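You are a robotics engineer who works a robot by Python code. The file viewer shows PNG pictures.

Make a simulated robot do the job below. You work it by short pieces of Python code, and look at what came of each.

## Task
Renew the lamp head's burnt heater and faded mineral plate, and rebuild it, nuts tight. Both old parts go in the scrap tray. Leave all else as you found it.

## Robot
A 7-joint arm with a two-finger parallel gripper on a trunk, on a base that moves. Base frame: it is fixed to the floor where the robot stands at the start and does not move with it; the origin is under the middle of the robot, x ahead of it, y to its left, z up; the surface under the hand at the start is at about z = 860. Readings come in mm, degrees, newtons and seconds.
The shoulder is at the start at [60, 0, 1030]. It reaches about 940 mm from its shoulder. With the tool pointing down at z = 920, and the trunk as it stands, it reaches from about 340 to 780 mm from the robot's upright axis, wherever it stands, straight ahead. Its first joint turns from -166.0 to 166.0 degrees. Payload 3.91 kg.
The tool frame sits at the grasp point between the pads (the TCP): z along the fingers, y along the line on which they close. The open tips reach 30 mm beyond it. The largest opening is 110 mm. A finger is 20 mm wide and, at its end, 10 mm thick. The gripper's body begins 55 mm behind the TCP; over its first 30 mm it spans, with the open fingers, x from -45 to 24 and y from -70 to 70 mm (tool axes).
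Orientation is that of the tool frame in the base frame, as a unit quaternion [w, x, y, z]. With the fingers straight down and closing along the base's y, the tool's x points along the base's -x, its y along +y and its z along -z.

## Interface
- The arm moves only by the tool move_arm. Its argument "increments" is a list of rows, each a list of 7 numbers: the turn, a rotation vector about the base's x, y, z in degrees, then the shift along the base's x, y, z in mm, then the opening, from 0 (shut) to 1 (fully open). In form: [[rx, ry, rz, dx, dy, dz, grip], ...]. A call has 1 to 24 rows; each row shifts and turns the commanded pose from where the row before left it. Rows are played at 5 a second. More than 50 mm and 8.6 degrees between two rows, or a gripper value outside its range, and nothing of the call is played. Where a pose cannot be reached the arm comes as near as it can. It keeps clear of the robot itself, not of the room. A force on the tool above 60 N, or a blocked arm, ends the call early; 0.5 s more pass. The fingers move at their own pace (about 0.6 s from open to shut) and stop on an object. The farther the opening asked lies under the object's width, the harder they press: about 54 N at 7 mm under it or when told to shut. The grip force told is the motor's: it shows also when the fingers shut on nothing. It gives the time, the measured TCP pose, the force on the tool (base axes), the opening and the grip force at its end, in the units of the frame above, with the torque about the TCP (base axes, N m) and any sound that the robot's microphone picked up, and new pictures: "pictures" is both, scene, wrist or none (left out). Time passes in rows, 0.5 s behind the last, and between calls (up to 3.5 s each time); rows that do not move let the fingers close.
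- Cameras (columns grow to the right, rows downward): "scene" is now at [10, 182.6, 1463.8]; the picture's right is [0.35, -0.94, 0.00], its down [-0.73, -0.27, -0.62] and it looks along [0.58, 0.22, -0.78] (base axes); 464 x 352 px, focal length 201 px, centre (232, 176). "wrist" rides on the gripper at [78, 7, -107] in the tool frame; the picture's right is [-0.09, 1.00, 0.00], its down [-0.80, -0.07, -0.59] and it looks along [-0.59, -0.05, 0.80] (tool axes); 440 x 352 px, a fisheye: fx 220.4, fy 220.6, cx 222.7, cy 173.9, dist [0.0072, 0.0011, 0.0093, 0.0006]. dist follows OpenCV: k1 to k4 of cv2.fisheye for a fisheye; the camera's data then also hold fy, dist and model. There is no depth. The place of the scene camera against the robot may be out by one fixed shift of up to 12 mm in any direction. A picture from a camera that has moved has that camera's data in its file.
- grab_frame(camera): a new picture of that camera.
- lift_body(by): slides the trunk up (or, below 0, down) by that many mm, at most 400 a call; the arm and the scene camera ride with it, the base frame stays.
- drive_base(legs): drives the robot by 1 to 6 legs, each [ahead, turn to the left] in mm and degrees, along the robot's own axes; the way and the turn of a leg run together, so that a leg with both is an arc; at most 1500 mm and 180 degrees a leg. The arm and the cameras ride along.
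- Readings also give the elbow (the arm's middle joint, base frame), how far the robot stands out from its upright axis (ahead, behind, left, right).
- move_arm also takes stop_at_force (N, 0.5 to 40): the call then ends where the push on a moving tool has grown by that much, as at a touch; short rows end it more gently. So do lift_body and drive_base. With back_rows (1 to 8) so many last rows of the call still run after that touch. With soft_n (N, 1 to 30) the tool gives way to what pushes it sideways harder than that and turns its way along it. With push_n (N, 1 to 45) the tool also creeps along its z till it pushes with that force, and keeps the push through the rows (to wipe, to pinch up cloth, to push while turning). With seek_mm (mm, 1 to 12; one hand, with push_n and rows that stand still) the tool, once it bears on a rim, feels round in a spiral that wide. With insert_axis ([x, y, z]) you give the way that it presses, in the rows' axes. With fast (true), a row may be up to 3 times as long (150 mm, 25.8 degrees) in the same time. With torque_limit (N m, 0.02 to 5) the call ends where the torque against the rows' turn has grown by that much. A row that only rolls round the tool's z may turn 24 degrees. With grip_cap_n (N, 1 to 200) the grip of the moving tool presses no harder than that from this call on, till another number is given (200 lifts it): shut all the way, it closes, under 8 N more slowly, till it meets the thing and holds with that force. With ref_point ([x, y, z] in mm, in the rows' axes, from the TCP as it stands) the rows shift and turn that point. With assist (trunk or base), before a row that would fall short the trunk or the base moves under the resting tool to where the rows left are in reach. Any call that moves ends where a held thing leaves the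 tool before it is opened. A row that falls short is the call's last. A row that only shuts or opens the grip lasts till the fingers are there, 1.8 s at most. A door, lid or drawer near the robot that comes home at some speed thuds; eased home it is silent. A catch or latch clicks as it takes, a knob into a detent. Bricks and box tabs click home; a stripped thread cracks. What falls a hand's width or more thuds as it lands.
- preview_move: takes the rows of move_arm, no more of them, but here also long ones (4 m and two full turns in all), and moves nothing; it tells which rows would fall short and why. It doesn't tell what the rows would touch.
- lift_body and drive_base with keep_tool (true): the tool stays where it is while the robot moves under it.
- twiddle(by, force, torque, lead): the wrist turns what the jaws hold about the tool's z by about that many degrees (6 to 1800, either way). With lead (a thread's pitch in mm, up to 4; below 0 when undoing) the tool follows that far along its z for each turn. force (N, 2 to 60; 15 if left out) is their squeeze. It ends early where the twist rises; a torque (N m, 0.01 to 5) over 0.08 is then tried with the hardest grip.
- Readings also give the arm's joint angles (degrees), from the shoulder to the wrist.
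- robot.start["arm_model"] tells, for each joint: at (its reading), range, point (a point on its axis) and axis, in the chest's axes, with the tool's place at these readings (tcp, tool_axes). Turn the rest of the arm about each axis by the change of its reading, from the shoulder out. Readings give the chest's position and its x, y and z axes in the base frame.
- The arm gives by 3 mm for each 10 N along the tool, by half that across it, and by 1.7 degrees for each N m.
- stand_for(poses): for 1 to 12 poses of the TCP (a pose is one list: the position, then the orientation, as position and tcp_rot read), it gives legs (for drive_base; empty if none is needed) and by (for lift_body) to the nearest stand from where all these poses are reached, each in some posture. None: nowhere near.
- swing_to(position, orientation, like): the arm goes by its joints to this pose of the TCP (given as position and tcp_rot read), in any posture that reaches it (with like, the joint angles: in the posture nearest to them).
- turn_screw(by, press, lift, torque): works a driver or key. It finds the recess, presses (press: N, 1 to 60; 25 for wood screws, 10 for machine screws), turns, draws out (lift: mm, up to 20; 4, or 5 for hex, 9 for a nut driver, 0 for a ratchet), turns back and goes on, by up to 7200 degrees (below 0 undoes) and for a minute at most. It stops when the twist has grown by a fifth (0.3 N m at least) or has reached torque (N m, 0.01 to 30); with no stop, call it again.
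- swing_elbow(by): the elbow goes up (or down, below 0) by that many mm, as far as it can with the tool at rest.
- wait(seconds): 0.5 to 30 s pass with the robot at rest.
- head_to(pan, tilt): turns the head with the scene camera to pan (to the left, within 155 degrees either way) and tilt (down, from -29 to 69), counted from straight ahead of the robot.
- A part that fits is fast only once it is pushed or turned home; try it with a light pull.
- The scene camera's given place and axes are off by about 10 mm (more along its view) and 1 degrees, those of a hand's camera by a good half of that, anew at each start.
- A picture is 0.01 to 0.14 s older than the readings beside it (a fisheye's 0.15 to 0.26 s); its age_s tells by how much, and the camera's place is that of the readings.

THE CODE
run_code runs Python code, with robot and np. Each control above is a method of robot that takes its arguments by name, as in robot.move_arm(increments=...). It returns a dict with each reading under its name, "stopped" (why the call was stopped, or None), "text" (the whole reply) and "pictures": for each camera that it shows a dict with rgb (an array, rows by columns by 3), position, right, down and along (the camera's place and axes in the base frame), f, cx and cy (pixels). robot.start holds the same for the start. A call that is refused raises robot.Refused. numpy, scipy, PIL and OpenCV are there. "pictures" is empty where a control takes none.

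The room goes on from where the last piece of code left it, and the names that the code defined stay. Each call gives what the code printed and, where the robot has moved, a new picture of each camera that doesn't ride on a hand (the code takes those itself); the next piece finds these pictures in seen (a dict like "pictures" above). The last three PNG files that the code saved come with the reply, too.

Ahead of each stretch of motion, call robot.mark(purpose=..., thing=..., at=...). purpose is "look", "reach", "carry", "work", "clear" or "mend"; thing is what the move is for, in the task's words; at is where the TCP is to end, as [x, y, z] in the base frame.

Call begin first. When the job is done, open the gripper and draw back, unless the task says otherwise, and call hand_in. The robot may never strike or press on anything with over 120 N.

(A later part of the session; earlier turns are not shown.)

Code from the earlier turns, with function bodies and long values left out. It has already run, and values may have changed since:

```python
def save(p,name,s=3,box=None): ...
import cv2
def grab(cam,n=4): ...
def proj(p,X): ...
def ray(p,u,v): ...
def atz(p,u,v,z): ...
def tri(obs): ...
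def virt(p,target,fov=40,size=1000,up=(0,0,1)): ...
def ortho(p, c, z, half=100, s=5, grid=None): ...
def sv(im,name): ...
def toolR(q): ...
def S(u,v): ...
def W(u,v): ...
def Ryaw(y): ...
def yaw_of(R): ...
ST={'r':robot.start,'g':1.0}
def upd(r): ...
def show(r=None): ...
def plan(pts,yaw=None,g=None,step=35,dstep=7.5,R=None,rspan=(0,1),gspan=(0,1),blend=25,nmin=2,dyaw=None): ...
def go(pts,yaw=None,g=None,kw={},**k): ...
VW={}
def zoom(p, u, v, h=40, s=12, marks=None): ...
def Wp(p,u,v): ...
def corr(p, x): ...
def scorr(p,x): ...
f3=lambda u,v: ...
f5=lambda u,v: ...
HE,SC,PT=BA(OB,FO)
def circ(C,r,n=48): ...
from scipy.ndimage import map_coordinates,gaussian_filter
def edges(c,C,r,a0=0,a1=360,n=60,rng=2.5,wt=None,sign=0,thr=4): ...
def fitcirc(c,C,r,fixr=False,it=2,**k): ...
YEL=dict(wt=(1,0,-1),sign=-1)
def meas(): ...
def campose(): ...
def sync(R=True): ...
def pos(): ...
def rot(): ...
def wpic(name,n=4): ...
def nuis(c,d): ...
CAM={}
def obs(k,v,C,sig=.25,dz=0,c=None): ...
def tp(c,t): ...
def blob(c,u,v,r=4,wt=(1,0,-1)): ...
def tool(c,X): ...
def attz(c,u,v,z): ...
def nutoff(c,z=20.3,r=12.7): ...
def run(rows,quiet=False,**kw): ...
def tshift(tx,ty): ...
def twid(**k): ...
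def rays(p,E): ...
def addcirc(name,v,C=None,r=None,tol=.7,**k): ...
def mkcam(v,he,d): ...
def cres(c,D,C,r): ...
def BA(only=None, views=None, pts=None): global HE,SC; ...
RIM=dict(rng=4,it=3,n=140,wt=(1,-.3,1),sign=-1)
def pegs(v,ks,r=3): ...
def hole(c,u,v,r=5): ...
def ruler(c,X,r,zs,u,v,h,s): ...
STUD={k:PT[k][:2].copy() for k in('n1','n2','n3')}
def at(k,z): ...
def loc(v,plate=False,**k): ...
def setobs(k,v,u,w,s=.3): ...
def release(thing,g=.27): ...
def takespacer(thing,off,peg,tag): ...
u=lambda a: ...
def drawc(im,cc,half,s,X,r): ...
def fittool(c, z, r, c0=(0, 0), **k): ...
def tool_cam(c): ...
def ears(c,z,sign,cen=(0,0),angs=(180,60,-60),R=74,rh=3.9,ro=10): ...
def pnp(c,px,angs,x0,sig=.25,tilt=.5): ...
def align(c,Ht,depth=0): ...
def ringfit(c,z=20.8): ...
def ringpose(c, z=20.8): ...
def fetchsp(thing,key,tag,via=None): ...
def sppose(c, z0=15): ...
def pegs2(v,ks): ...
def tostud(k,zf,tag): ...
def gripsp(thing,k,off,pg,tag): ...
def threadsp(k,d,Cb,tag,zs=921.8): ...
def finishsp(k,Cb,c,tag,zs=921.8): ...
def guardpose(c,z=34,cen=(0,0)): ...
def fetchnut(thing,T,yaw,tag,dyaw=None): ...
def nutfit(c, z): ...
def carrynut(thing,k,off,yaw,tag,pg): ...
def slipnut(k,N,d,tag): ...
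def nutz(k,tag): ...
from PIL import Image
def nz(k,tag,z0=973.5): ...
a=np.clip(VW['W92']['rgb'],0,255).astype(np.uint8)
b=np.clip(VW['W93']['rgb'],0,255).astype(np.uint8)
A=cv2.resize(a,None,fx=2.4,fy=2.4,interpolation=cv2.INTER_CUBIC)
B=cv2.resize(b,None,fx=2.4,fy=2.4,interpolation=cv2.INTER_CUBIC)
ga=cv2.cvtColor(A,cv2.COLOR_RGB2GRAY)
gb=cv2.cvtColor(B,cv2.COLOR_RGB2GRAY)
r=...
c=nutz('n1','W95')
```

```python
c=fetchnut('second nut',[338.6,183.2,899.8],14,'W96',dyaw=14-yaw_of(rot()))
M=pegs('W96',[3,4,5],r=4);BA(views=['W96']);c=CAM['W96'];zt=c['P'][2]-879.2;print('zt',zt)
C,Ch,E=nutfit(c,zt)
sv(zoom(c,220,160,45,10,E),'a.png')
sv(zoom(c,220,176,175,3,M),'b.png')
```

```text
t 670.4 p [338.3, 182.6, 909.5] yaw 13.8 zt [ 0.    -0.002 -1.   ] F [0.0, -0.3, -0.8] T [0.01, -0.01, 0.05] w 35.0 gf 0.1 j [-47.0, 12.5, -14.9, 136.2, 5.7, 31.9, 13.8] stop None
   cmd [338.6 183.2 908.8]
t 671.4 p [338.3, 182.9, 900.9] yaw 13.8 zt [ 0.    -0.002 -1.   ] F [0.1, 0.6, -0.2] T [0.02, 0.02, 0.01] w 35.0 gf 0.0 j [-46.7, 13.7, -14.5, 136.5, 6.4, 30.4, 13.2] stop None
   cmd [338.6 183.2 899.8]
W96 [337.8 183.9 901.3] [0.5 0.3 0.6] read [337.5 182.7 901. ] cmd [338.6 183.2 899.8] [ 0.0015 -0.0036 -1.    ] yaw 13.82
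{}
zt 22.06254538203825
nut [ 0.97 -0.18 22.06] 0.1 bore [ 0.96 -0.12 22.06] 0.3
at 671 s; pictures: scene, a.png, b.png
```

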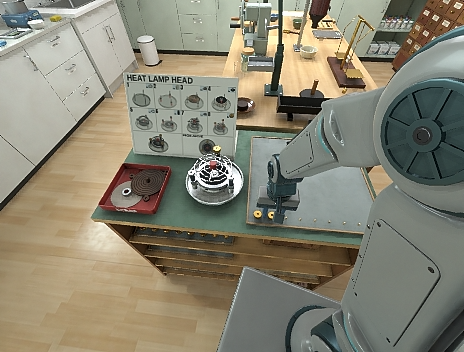

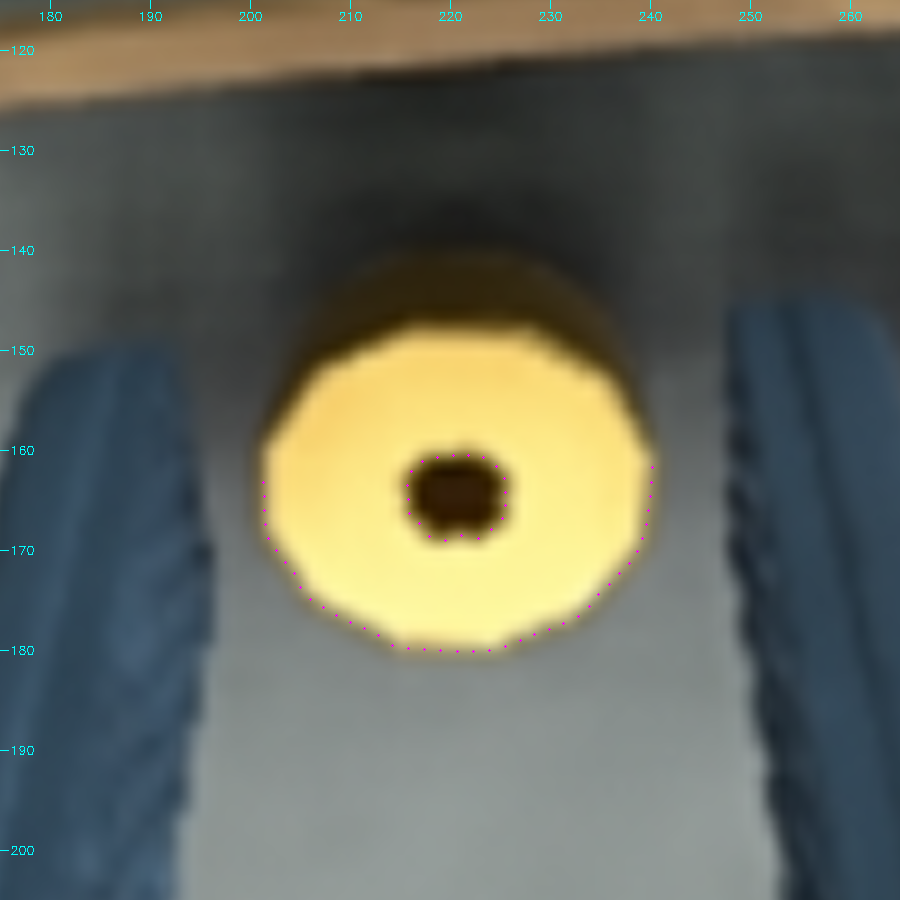

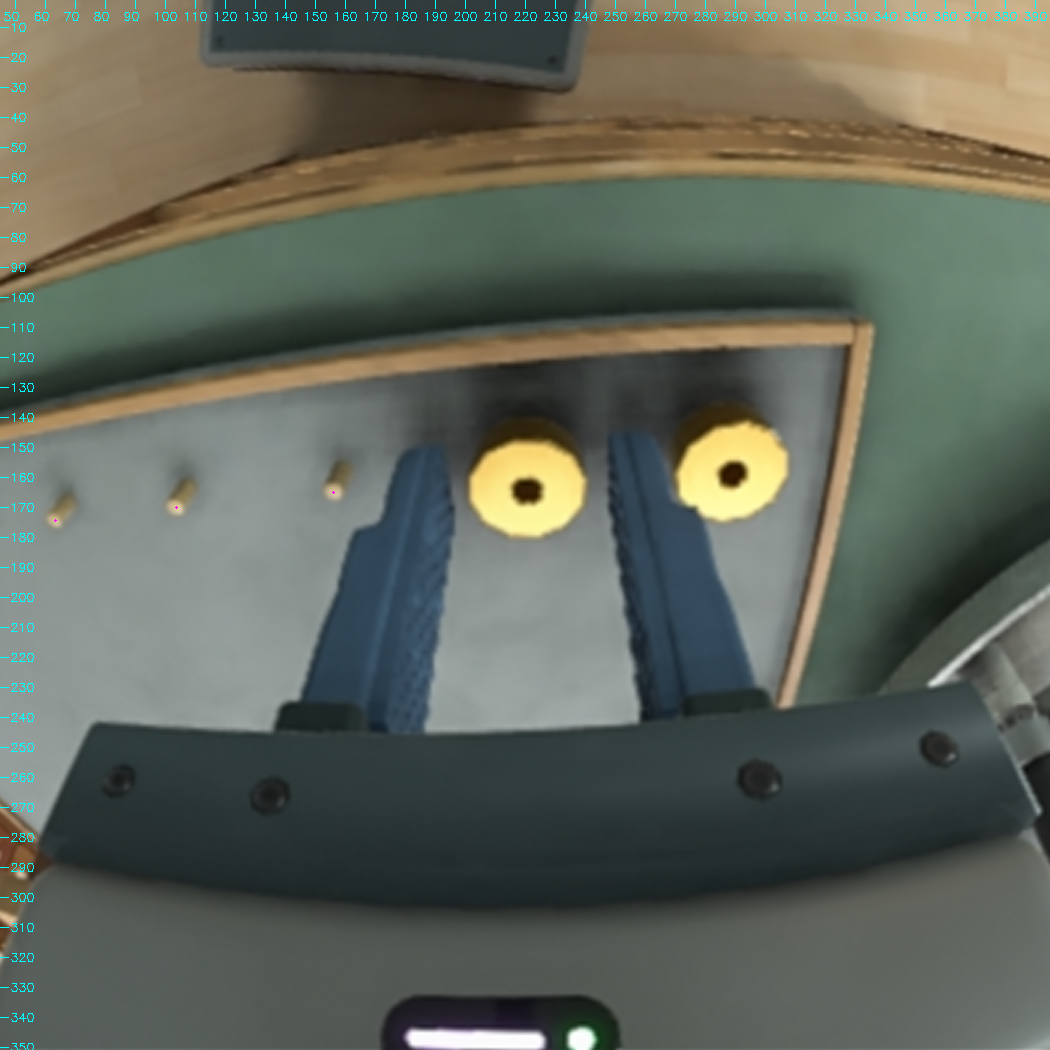

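```python
def carrynut(thing,k,off,yaw,tag,pg,dz=0):
    robot.mark(purpose='carry',thing=thing,at=at(k,996).round().tolist())
    r=run([[0,0,0,*(tshift(*off)+[0,0,dz]),0.27],[0,0,0,0,0,0,0.0],[0,0,0,0,0,0,0.0]],grip_cap_n=25)
    c=wpic(tag+'g',6);M=pegs(tag+'g',pg,r=4);BA(views=[tag+'g']);zt=CAM[tag+'g']['P'][2]-879.2;print('zt',zt)
    assert 20<r['gripper_width']<25 and r['grasp_force']>10
    P=pos();T=at(k,971.5+zt+14.5+7)+[.8,.2,0]
    r=go([P+[0,0,60],(P+T)/2*[1,1,0]+[0,0,1035],T+[0,0,18],T],yaw,0.0,step=30,blend=14,rspan=(.15,.8))
    c=wpic(tag,6);c=loc(tag);C,Ch,E=nutfit(c,zt);N=np.array([(C[0]+Ch[0])/2,0.0,zt+14.5]);d=at(k,971.5)-tp(c,N);print('d',d.round(2))
    sv(zoom(c,220,150,45,10,np.vstack([E,proj(c,circ(at(k,958.2),3,16)),proj(c,circ(at(k,922),7.6,16))])),'a.png');return N,d
N,d=carrynut('second nut','n2',(0.9,-0.15),14,'W97',[3,4,5],dz=-1.2)
sv(zoom(CAM['W97'],220,176,175,3),'b.png')
```

```text
t 672.7 p [337.9, 182.5, 899.4] yaw 13.8 zt [ 0.    -0.002 -1.   ] F [-0.3, -0.7, 0.7] T [0.03, 0.01, 0.01] w 22.3 gf 21.8 j [-46.6, 13.9, -14.4, 136.7, 6.4, 30.0, 13.2] stop None
   cmd [337.8 182.8 898.6]
   {'mean force': [0.14, -0.05, 0.39]}
W97g [337.  182.9 898.7] [0.5 0.3 0.7] read [337.2 181.9 899.8] cmd [337.8 182.8 898.6] [ 0.0005 -0.0034 -1.    ] yaw 13.77
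{}
zt 19.459815677451843
t 676.5 p [349.1, 460.9, 1014.2] yaw 13.8 zt [ 0.    -0.002 -1.   ] F [-0.4, 0.0, -0.7] T [0.0, 0.02, -0.01] w 22.3 gf 21.3 j [-63.2, 28.8, -7.5, 88.3, 3.9, 63.2, 41.1] stop None
   cmd [ 349.6  461.1 1012.5]
rim 98 0.17
W97 [ 348.8  460.8 1013.3] [0.4 0.6 0.5] read [ 348.7  459.7 1014.7] cmd [ 349.6  461.1 1012.5] [ 0.0013 -0.0004 -1.    ] yaw 13.69
{}
nut [-0.02  0.18 19.46] 0.18 bore [ 0.03 -0.08 19.46] 0.2
d [-0.01  0.12 -7.88]
at 677 s; pictures: scene, a.png, b.png
```

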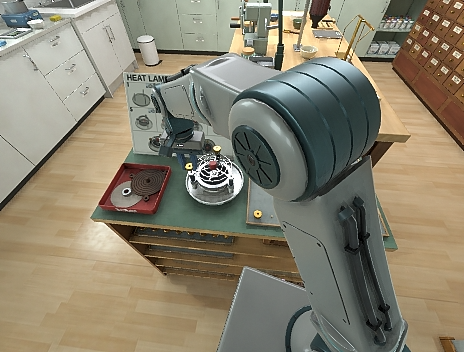

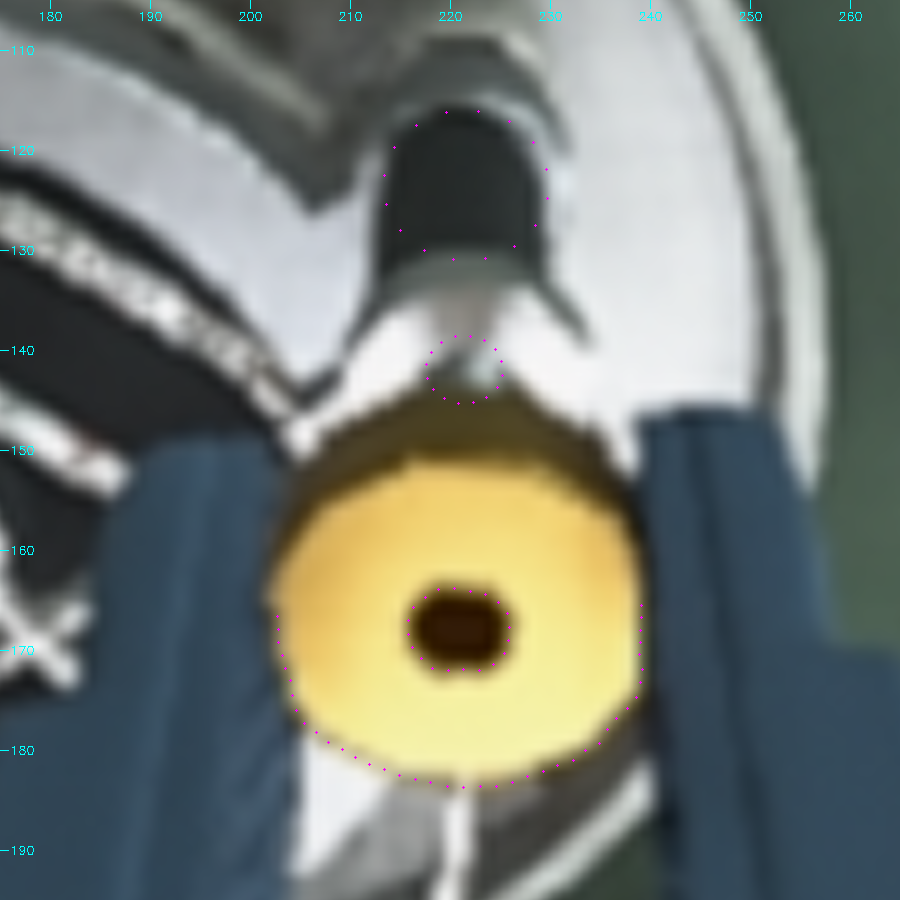

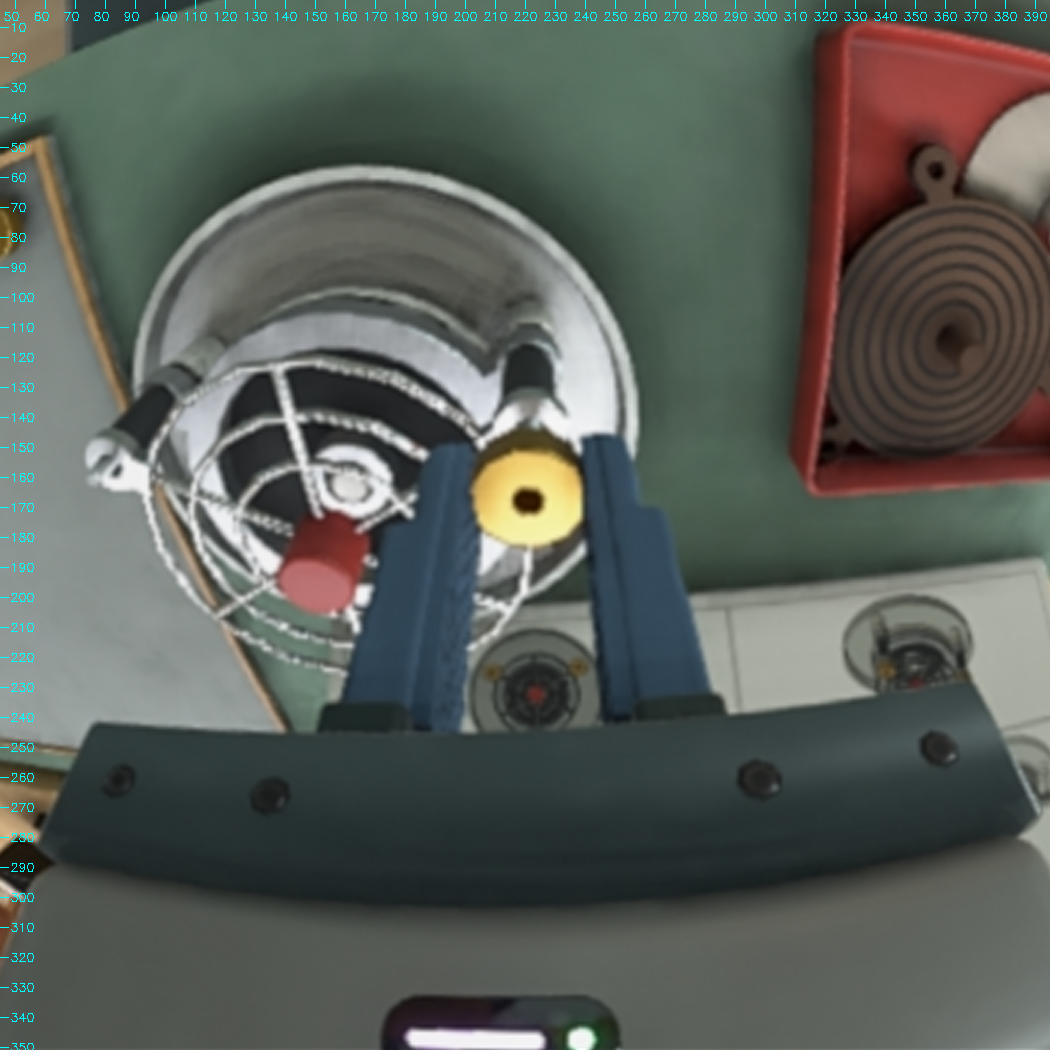

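```python
c=slipnut('n2',N,d,'W98')
sv(zoom(c,220,150,45,10),'a.png')
```

```text
t 677.3 p [351.0, 461.7, 1009.5] yaw 13.8 zt [ 0.    -0.002 -1.   ] F [-0.6, -0.2, -0.9] T [-0.01, 0.01, 0.02] w 22.3 gf 21.7 j [-63.2, 29.1, -7.5, 88.6, 3.9, 62.6, 41.0] stop None
   cmd [ 349.6  461.2 1007.1]
rim 95 0.16
W98a [ 349.6  461.4 1009.3] [0.4 0.4 0.5] read [ 350.1  461.5 1008.9] cmd [ 349.6  461.2 1007.1] [ 0.0001 -0.0037 -1.    ] yaw 13.67
{}
rest [-0.8  -0.43 -3.87]
t 679.5 p [349.0, 461.2, 995.3] yaw 13.8 zt [ 0.    -0.002 -1.   ] F [-0.8, -0.4, 0.5] T [-0.01, 0.03, 0.0] w 22.3 gf 22.2 j [-63.1, 29.8, -7.3, 89.7, 4.0, 60.8, 41.0] stop stopped in row 8: the force on the tool changed by as much as was asked; the commanded pose now lies on the row's line, as far along as the tool got
   cmd [349.  460.8 994.1]
rim 90 0.13
W98b [348.8 460.7 995. ] [0.4 0.4 0.4] read [348.8 460.4 995. ] cmd [349.  460.8 994.1] [-0.0007 -0.002  -1.    ] yaw 13.75
{}
nut foot [348.77 460.66 961.03] [ 0.05  0.22 -2.83]
at 679 s; pictures: scene, a.png
```

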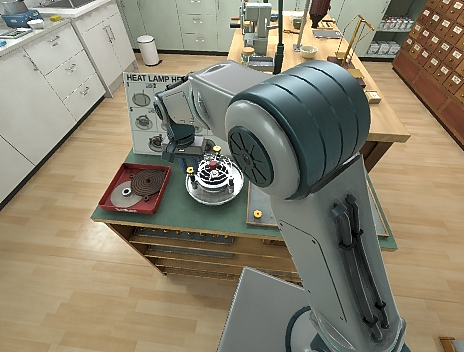

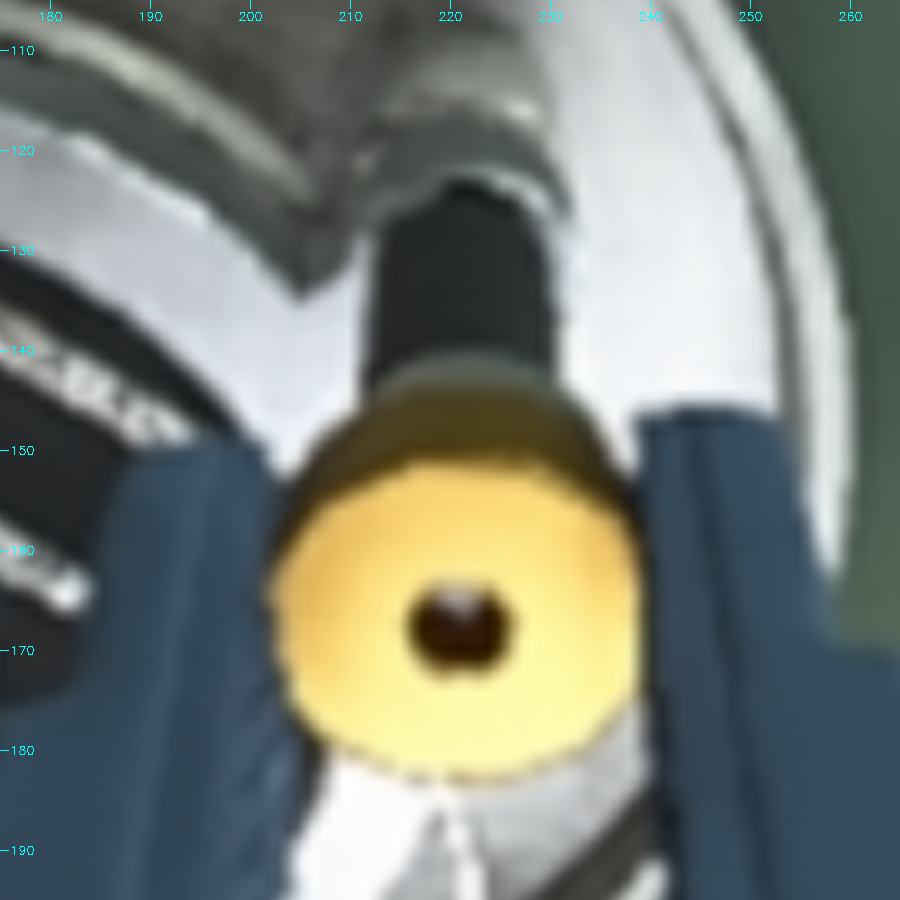

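```python
robot.mark(purpose='work',thing='second nut',at=[349,461,992])
r=run([[0,0,0,0,0,0,0.0]],grip_cap_n=200,quiet=True) if False else None
r=twid(by=1440,force=30,torque=0.5,lead=1.0)
print(r['text'])
c=nutz('n2','W99')
```

```text
t 746.0 p [348.8, 459.1, 1000.1] yaw -137.4 zt [-0.016  0.007 -1.   ] F [-0.8, 0.2, -0.6] T [0.0, -0.01, 0.02] w 35.3 gf 0.0 j [-89.4, 37.1, -47.8, 89.7, 30.2, 66.9, 172.4] stop None
{'mean force': [0.11, 0.01, 0.21], 'fingers rolled': 1230.0, 'strokes': 8}
clock: 746.0
position: [348.8, 459.1, 1000.1]
tcp_rot: [-0.006, 0.932, 0.363, -0.006]
force: [-0.8, 0.2, -0.6]
mean force: [0.11, 0.01, 0.21]
ft_torque: [0.0, -0.01, 0.02]
gripper_width: 35.3
grasp_force: 0.0
joint angles: [-89.4, 37.1, -47.8, 89.7, 30.2, 66.9, 172.4]
elbow: [90.2, 250.6, 1318.4]
trunk travel left (down, up): [-473.0, 137.0]
robot x, y, heading: [2.1, 2.7, 0.1]
stands out: [439.0, 250.0, 530.0, 258.0]
chest position: [0.3, 0.1, 1027.7]
chest axes: [[1.0, -0.0001, 0.0], [0.0001, 1.0, -0.0003], [0.0, 0.0003, 1.0]]
head pan, tilt: [20.5, 51.6]
fingers rolled: 1230.0
strokes: 8
rim 95 0.19
W99 [ 348.4  460.  1000.8] [0.5 0.5 0.5] read [ 348.3  460.4 1000.2] cmd [349.  460.8 998.9] [-0.0172  0.0062 -0.9998] yaw -137.38
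{}
nut top [348.86 460.82 976.14] r 13.39 in tool [ 1.12  0.09 24.68]
at 746 s; pictures: scene, a.png
```

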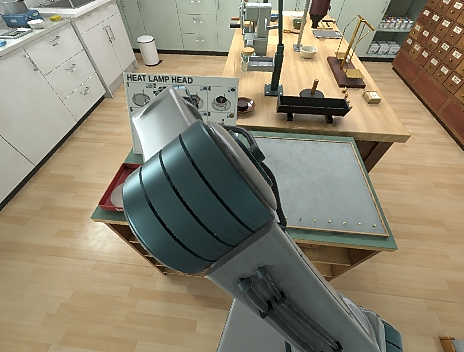

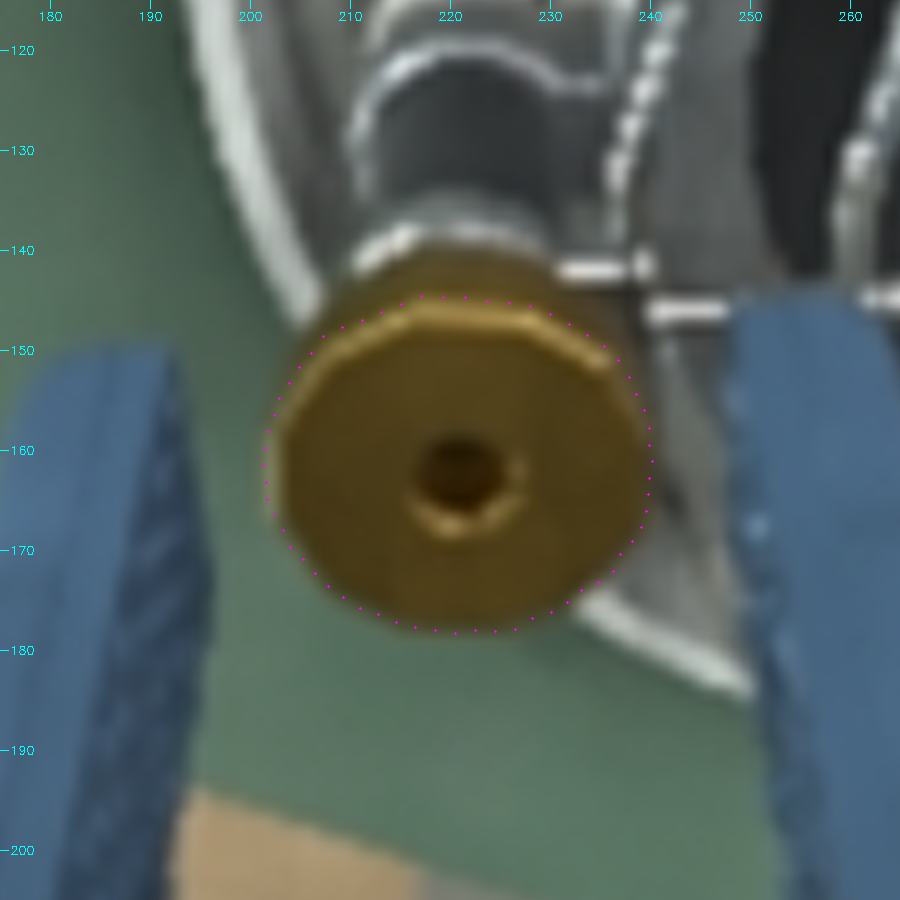

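```python
robot.mark(purpose='mend',thing='second nut',at=[349,461,996])
c=CAM['W99'];ST['cp']=c['P']+[0.4,0.2,-0.9];ST['cR']=c['Rt'].copy()
y0=yaw_of(rot())
rows=plan([at('n2',995.2)+[.4,.2,0]],y0+24,ST['g'],dstep=8.4,nmin=3)
rows+=[[0,0,(205-y0-24)/14,0,0,0,ST['g']]]*14
print(robot.preview_move(increments=rows)['text'])
r=run(rows)
c=nutz('n2','W100')
```

```text
every row is in reach
t 750.1 p [349.2, 461.1, 996.8] yaw -154.7 zt [ 0.004 -0.001 -1.   ] F [0.7, 0.0, 0.1] T [-0.03, 0.0, -0.01] w 35.3 gf 0.0 j [-39.4, 31.8, 26.6, 89.9, -15.8, 62.0, -135.3] stop None
   cmd [349.2 461.1 995.2]
rim 59 0.24
W100 [347.7 460.3 995.7] [0.6 0.5 0.4] read [348.5 462.  996. ] cmd [349.2 461.1 995.2] [ 0.0022 -0.0031 -1.    ] yaw -154.72
{}
nut top [349.15 460.01 978.25] r 13.49 in tool [ 1.16  0.81 17.48]
at 750 s; pictures: scene, a.png
```

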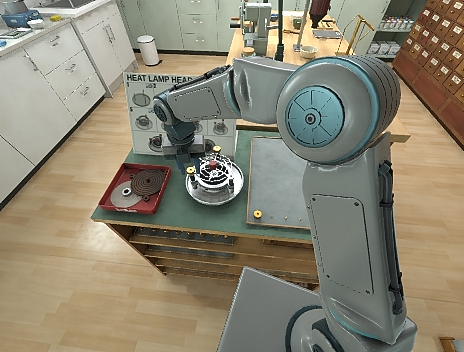

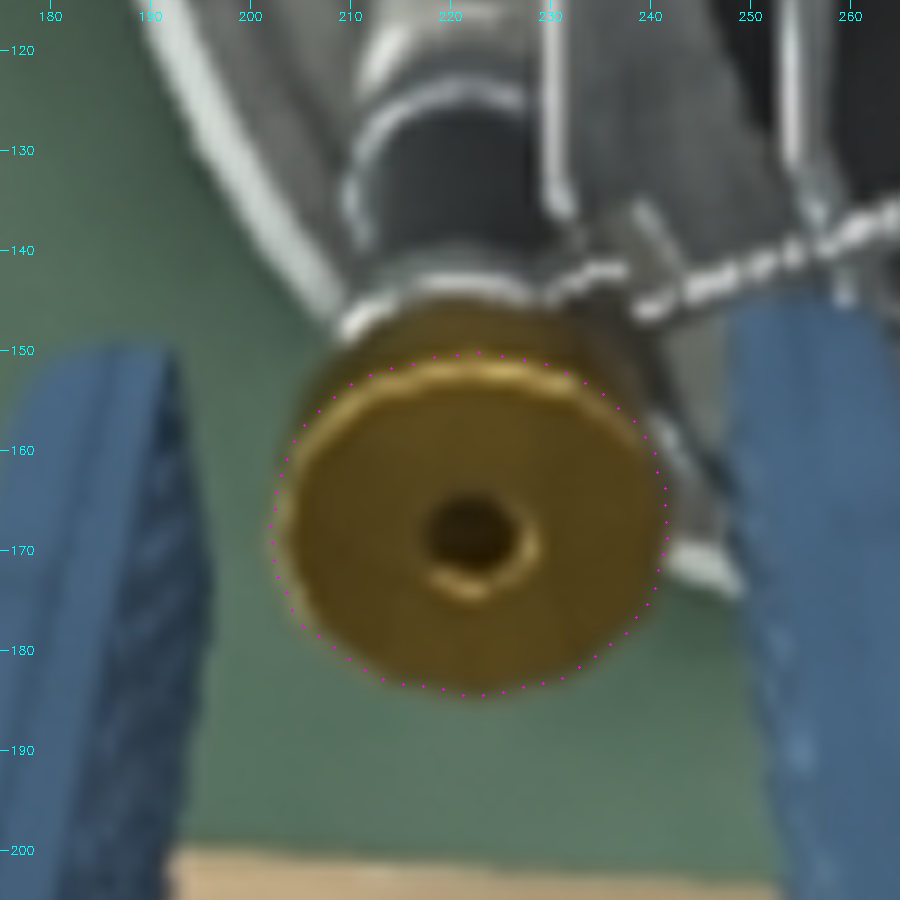

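```python
c=wpic('W101',6);c=loc('W101')
C,rr,E,e=fittool(c,20.2,12.75,(0,0),rng=3.5,it=4,n=40,a0=0,a1=360,fixr=False,**YEL);print(C,rr,e)
c=nutz('n2','W101')
print(r['text'])
```

```text
rim 59 0.34
W101 [347.7 460.3 995.8] [0.6 0.5 0.4] read [348.5 462.  996. ] cmd [349.2 461.1 995.2] [ 0.0022 -0.0031 -1.    ] yaw -154.72
{}
[-0.70792101  0.61861423 20.2       ] 13.273217738656864 0.15255615129877853
rim 59 0.28
W101 [347.7 460.3 995.8] [0.6 0.5 0.4] read [348.5 462.  996. ] cmd [349.2 461.1 995.2] [ 0.0022 -0.0031 -1.    ] yaw -154.72
{}
nut top [349.16 459.98 978.34] r 13.5 in tool [ 1.17  0.85 17.43]
clock: 750.1
position: [349.2, 461.1, 996.8]
tcp_rot: [0.001, 0.976, 0.219, 0.002]
force: [0.7, 0.0, 0.1]
ft_torque: [-0.03, 0.0, -0.01]
gripper_width: 35.3
grasp_force: 0.0
joint angles: [-39.4, 31.8, 26.6, 89.9, -15.8, 62.0, -135.3]
elbow: [226.3, 159.6, 1334.6]
joints allow a turn about the tool's z of: [360.0, -70.0]
trunk travel left (down, up): [-473.0, 137.0]
robot x, y, heading: [2.1, 2.7, 0.1]
stands out: [447.0, 250.0, 522.0, 258.0]
chest position: [0.3, -0.0, 1027.5]
chest axes: [[1.0, 0.0, 0.0], [0.0, 1.0, -0.0002], [0.0, 0.0002, 1.0]]
head pan, tilt: [20.5, 51.6]
at 750 s; pictures: a.png
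```

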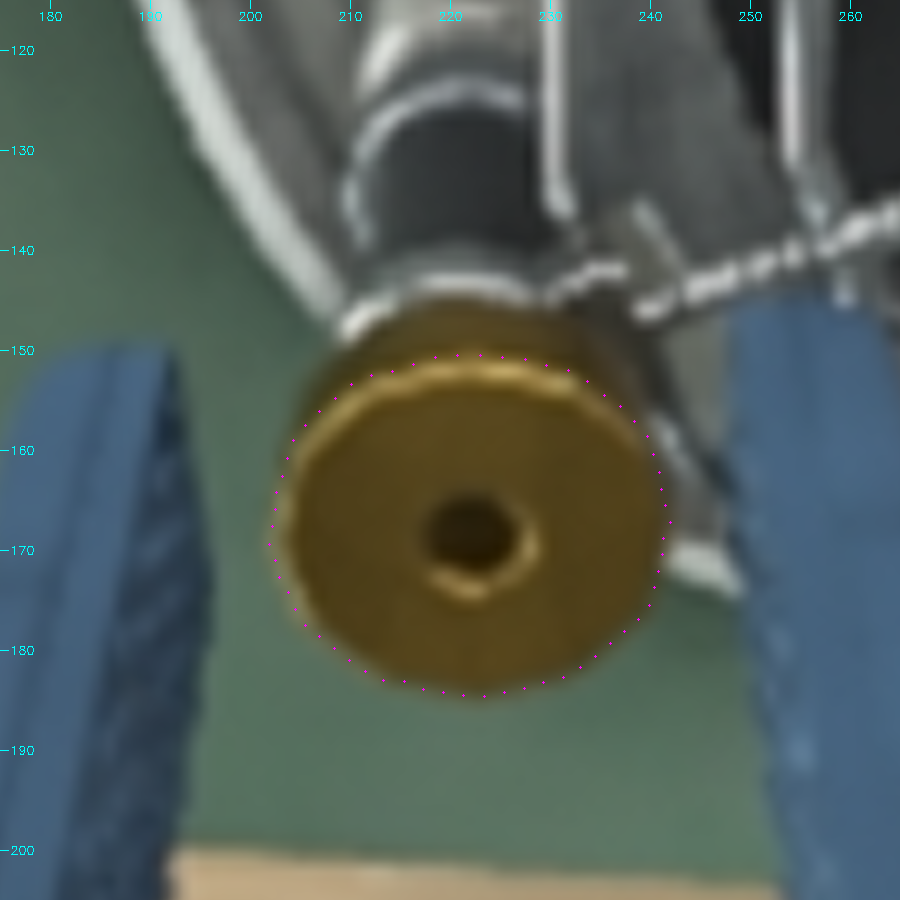

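```python
ims=[]
for t in ['W98b','W99','W101','W11']:
    c=CAM[t];uv=proj(c,at('n2',960))
    pts=np.vstack([proj(c,circ(at('n2',922),7.6,24)),proj(c,circ(at('n2',958.2),10,24)),proj(c,circ(at('n2',975.5),12.75,24)),proj(c,circ(at('n2',975.5),3.1,12))])
    ims.append(np.array(zoom(c,int(uv[0]),int(uv[1]),36,8,pts)))
Image.fromarray(np.vstack([np.hstack(ims[:2]),np.hstack(ims[2:])]).astype(np.uint8)).save('a.png')
sv(zoom(CAM['W101'],220,176,175,3,proj(CAM['W101'],circ(PT['rim'],RIM['r'],60)) if 'r' in RIM else None),'b.png');print(RIM)
```

```text
{'rng': 4, 'it': 3, 'n': 140, 'wt': (1, -0.3, 1), 'sign': -1}
at 750 s; pictures: a.png, b.png
```

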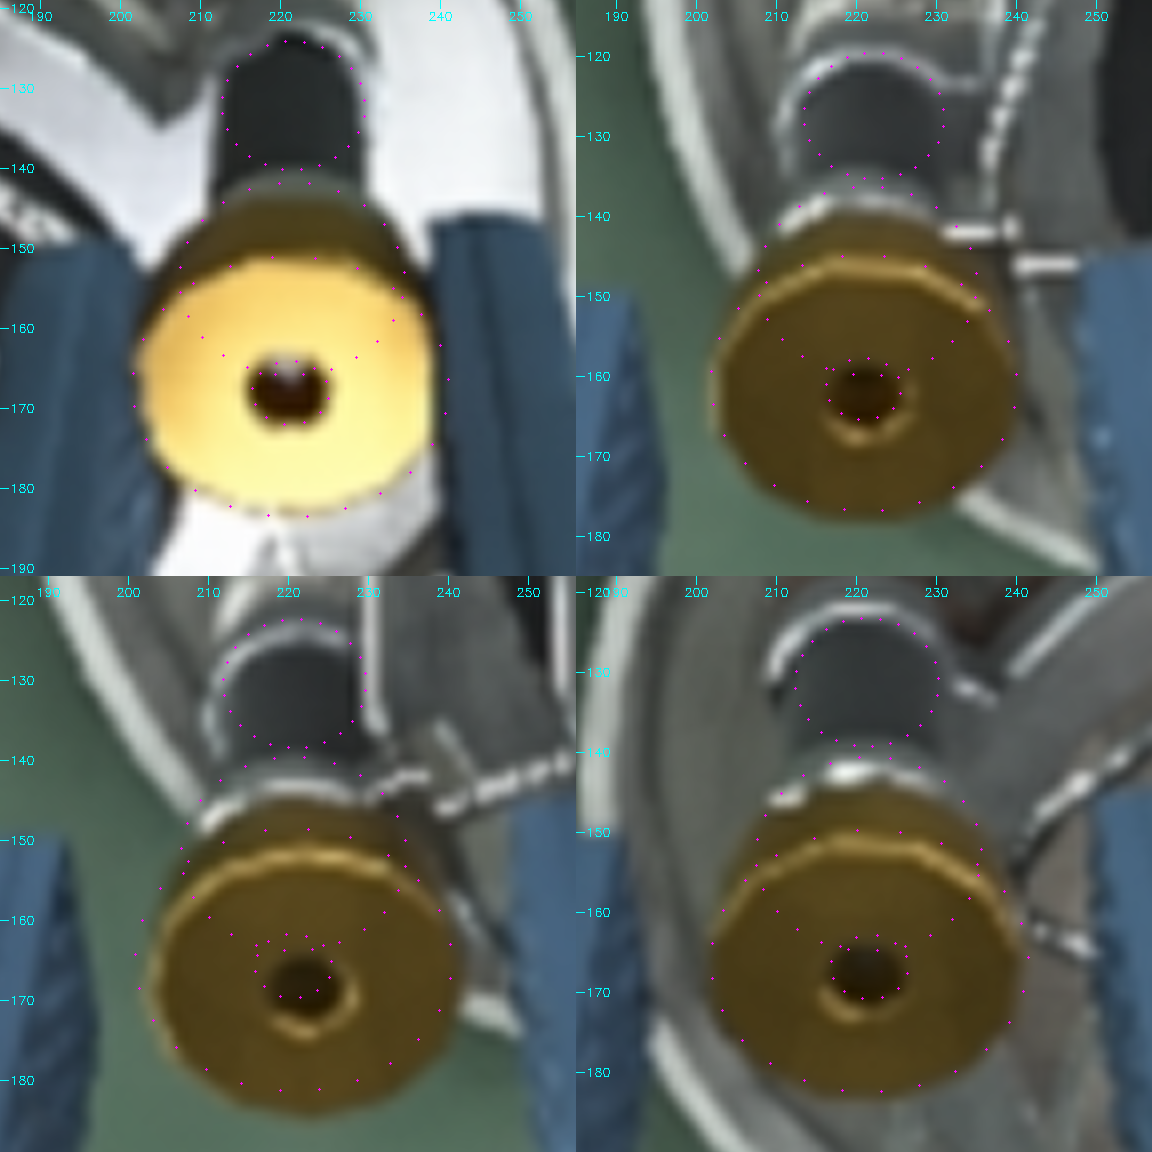

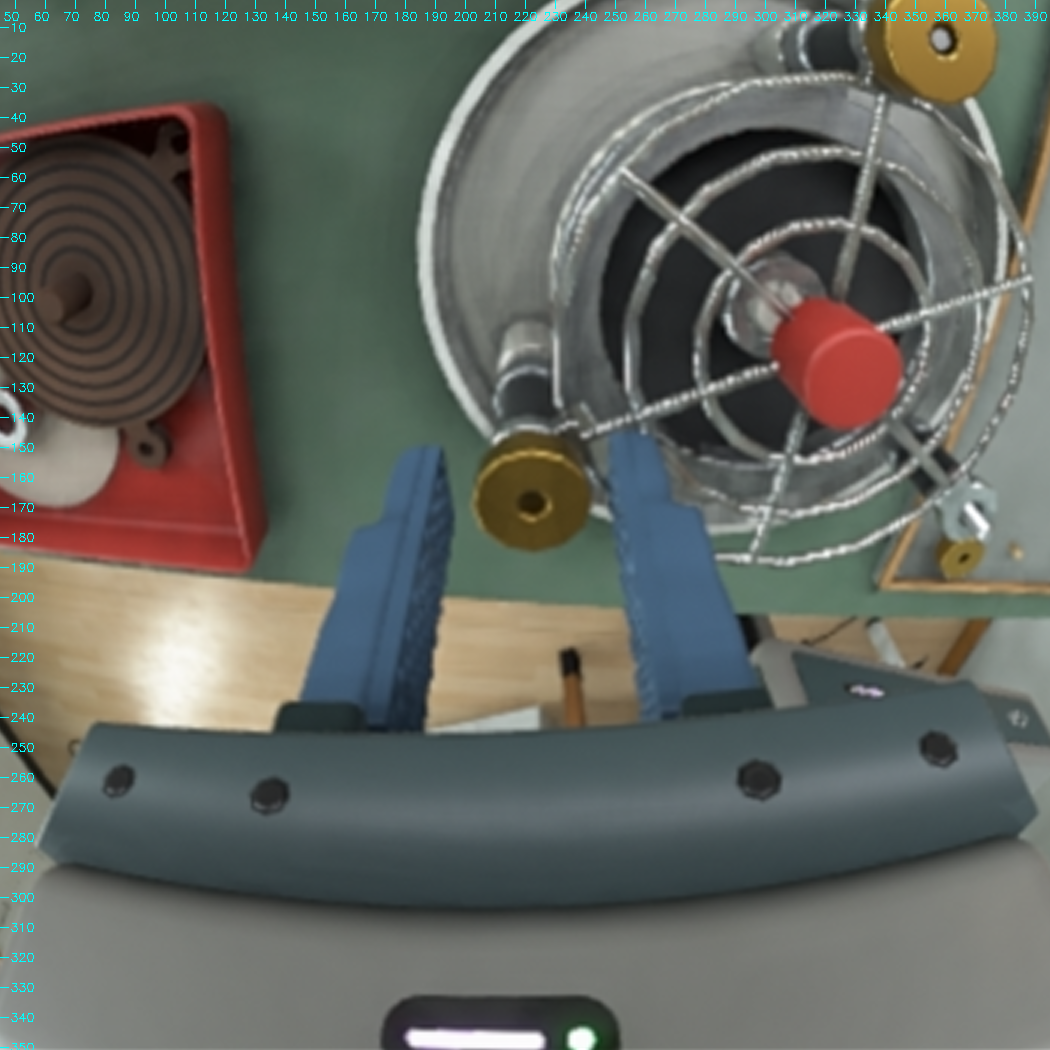

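```python
robot.mark(purpose='work',thing='second nut',at=[349,461,995])
r=run([[0,0,0,*tshift(-.2,.5),0.25],[0,0,0,0,0,0,0.0],[0,0,0,0,0,0,0.0]],grip_cap_n=20)
c=wpic('W102',6);c=loc('W102');C,Ch,E=nutfit(c,20.2)
r=run([[0,0,0,0,0,0,0.0]]*3+[[0,0,-15,0,0,0,0.0]]*20,push_n=5,torque_limit=0.25)
print(r['text'])
c=nutz('n2','W103')
```

```text
t 751.9 p [348.5, 459.8, 995.4] yaw -154.7 zt [-0.     0.002 -1.   ] F [-0.7, -0.4, 0.9] T [0.02, 0.03, -0.04] w 24.1 gf 16.0 j [-39.0, 31.7, 26.7, 90.0, -15.5, 61.9, -135.7] stop None
   cmd [349.2 460.5 995.2]
   {'mean force': [-0.5, -0.34, -0.14]}
rim 62 0.38
W102 [349.1 460.6 996.4] [0.5 0.5 0.5] read [349.  461.2 996.3] cmd [349.2 460.5 995.2] [ 0.0013  0.0006 -1.    ] yaw -154.72
{}
nut [-1.37 -0.23 20.2 ] 0.16 bore [-0.98 -0.13 20.2 ] 0.09
t 759.6 p [348.5, 461.0, 992.1] yaw -91.8 zt [ 0.     0.003 -1.   ] F [-0.4, -0.5, -0.9] T [-0.03, -0.06, 0.04] w 22.4 gf 16.5 j [-81.1, 33.3, -33.5, 90.4, 20.2, 62.2, 134.2] stop stopped in row 23: the torque grew by the amount asked; the commanded pose is now the measured one
   cmd [349.2 461.7 991.9]
clock: 759.6
position: [348.5, 461.0, 992.1]
tcp_rot: [-0.001, 0.718, 0.696, 0.001]
force: [-0.4, -0.5, -0.9]
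ft_torque: [-0.03, -0.06, 0.04]
gripper_width: 22.4
grasp_force: 16.5
joint angles: [-81.1, 33.3, -33.5, 90.4, 20.2, 62.2, 134.2]
elbow: [116.9, 230.3, 1329.8]
joints allow a turn about the tool's z of: [70.0, -360.0]
trunk travel left (down, up): [-473.0, 137.0]
robot x, y, heading: [2.1, 2.7, 0.1]
stands out: [405.0, 250.0, 563.0, 258.0]
chest position: [0.3, 0.1, 1027.5]
chest axes: [[1.0, 0.0, 0.0001], [0.0, 1.0, -0.0002], [-0.0001, 0.0002, 1.0]]
head pan, tilt: [20.5, 51.6]
stopped in row 23: the torque grew by the amount asked; the commanded pose is now the measured one
rim 90 0.18
W103 [347.8 460.2 991.8] [0.4 0.4 0.4] read [347.7 460.9 992.1] cmd [349.2 461.7 991.9] [ 0.0001  0.0036 -1.    ] yaw -91.76
{}
nut top [348.04 460.98 975.55] r 13.12 in tool [ 0.74  0.2  16.28]
at 760 s; pictures: scene, a.png
```

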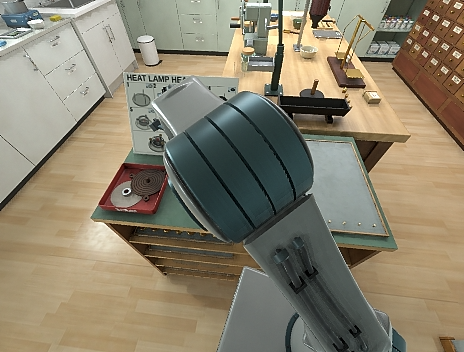

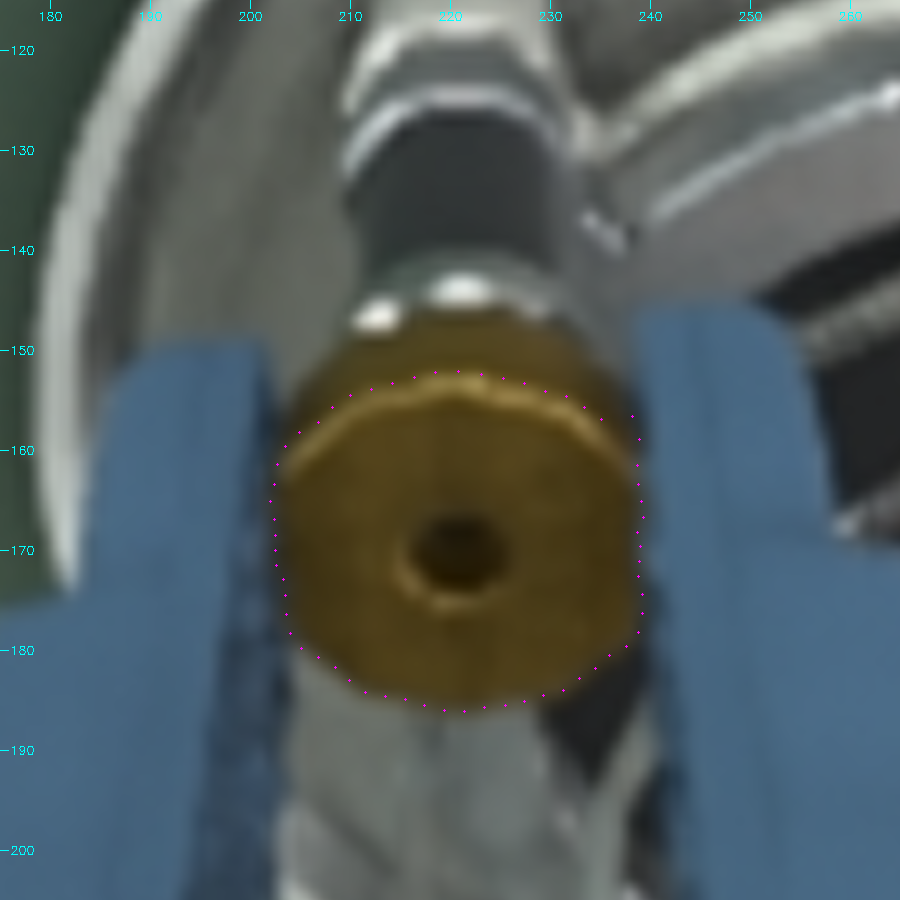

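```python
def rect(t,k,z,n=400,s=0.1):
    c=CAM[t];xs=(np.arange(n)-n/2)*s
    X,Y=np.meshgrid(xs,xs);Pw=np.stack([STUD[k][0]+X.ravel(),STUD[k][1]-Y.ravel(),np.full(n*n,z)],1)
    uv=proj(c,Pw).reshape(n,n,2).astype(np.float32)
    return cv2.remap(np.clip(c['rgb'],0,255).astype(np.uint8),uv[...,0],uv[...,1],cv2.INTER_CUBIC)
def facet(t,k,z):
    c=CAM[t];C,rr,E,e=fitcirc(c,at(k,z),12.75,it=4,rng=3.5,**YEL)
    # radial edge profile
    im=c['rgb'].astype(np.float32);Y=im[...,0]+im[...,1]*0.3-1.3*im[...,2]
    A=np.radians(np.arange(0,360,2));R=np.arange(10.5,15.5,0.05);out=[]
    for a in A:
        uv=proj(c,np.stack([C[0]+R*np.cos(a),C[1]+R*np.sin(a),np.full(len(R),z)],1)).astype(np.float32)
        v=cv2.remap(Y,uv[None,:,0],uv[None,:,1],cv2.INTER_CUBIC)[0];g=-np.gradient(gaussian_filter(v,4));out.append(R[g.argmax()])
    out=np.array(out);m=np.abs(out-np.median(out))<.6
    M=np.stack([np.ones_like(A),np.cos(A),np.sin(A),np.cos(2*A),np.sin(2*A),np.cos(12*A),np.sin(12*A)],1)
    x=np.linalg.lstsq(M[m],out[m],rcond=None)[0]
    return round(x[0],2),round(np.hypot(x[5],x[6]),3),round(np.degrees(np.arctan2(x[6],x[5]))/12%30,1),m.sum()
for t in ['W98b','W99','W101','W102','W103']: print(t,facet(t,'n2',975.8),round(yaw_of(CAM[t]['Rt']),1),VW[t]['w'])
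for t in ['W89b','W90','W91','W92','W93','W94','W95']:
    if t in CAM: print(t,facet(t,'n1',972.5),round(yaw_of(CAM[t]['Rt']),1),VW[t]['w'])
ims=[rect(t,'n2',975.8) for t in ['W98b','W99','W101','W102','W103','W11']]
Image.fromarray(np.vstack([np.hstack(ims[:3]),np.hstack(ims[3:])])).save('b.png')
```

```text
W98b (np.float64(12.53), np.float64(0.056), np.float64(15.1), np.int64(143)) 13.7 22.3
W99 (np.float64(13.14), np.float64(0.051), np.float64(23.0), np.int64(172)) -137.4 35.3
W101 (np.float64(13.19), np.float64(0.077), np.float64(21.9), np.int64(165)) -154.7 35.3
W102 (np.float64(13.29), np.float64(0.159), np.float64(20.7), np.int64(144)) -154.7 24.1
W103 (np.float64(12.81), np.float64(0.148), np.float64(23.4), np.int64(127)) -91.8 22.4
W89b (np.float64(13.38), np.float64(0.144), np.float64(4.6), np.int64(118)) -166.1 22.3
W90 (np.float64(12.94), np.float64(0.083), np.float64(16.9), np.int64(170)) -116.5 35.9
W91 (np.float64(12.93), np.float64(0.068), np.float64(18.5), np.int64(166)) -116.5 35.9
W92 (np.float64(12.95), np.float64(0.134), np.float64(2.3), np.int64(172)) -116.8 37.2
W93 (np.float64(12.95), np.float64(0.136), np.float64(1.1), np.int64(139)) -116.1 23.8
W95 (np.float64(13.0), np.float64(0.088), np.float64(2.0), np.int64(172)) -141.6 35.0
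at 760 s; pictures: b.png
```

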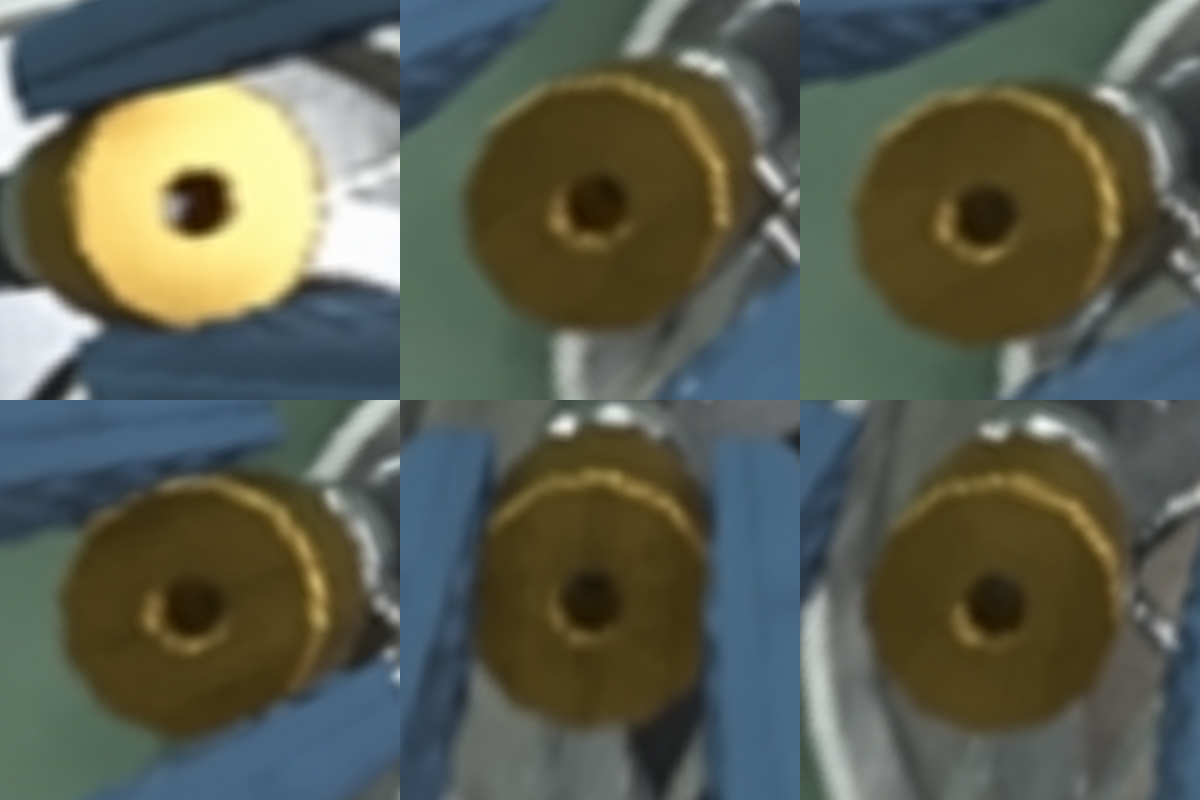

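```python
robot.mark(purpose='mend',thing='second nut',at=[349,461,992])
r=run([[0,0,0,0.3,0,0,0.0],[0,0,0,0,0,0,0.0]]+[[0,0,6,0,0,1/60,0.0]]*10,grip_cap_n=200,torque_limit=0.9)
print(r['text'])
c=nutz('n2','W104');print(facet('W104','n2',975.8))
```

```text
t 762.4 p [348.6, 460.9, 992.2] yaw -31.8 zt [-0.002 -0.001 -1.   ] F [-0.5, -1.7, 1.0] T [0.01, 0.03, -0.09] w 22.0 gf 50.6 j [-71.4, 31.0, -19.1, 90.1, 11.3, 60.9, 81.1] stop None
   cmd [349.5 461.7 992.1]
clock: 762.4
position: [348.6, 460.9, 992.2]
tcp_rot: [-0.001, 0.274, 0.962, -0.001]
force: [-0.5, -1.7, 1.0]
ft_torque: [0.01, 0.03, -0.09]
gripper_width: 22.0
grasp_force: 50.6
joint angles: [-71.4, 31.0, -19.1, 90.1, 11.3, 60.9, 81.1]
elbow: [143.1, 211.5, 1337.2]
joints allow a turn about the tool's z of: [130.0, -300.0]
trunk travel left (down, up): [-473.0, 137.0]
robot x, y, heading: [2.1, 2.7, 0.1]
stands out: [406.0, 250.0, 531.0, 258.0]
chest position: [0.3, -0.0, 1027.5]
chest axes: [[1.0, -0.0001, 0.0001], [0.0001, 1.0, -0.0001], [-0.0001, 0.0001, 1.0]]
head pan, tilt: [20.5, 51.6]
rim 98 0.13
W104 [348.1 460.3 992.1] [0.4 0.4 0.4] read [348.1 460.6 993. ] cmd [349.5 461.7 992.1] [-0.003  -0.0006 -1.    ] yaw -31.94
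{}
nut top [348.44 460.38 974.87] r 12.85 in tool [-0.31  0.28 17.25]
(np.float64(12.58), np.float64(0.08), np.float64(22.5), np.int64(132))
at 762 s; pictures: scene, a.png
```

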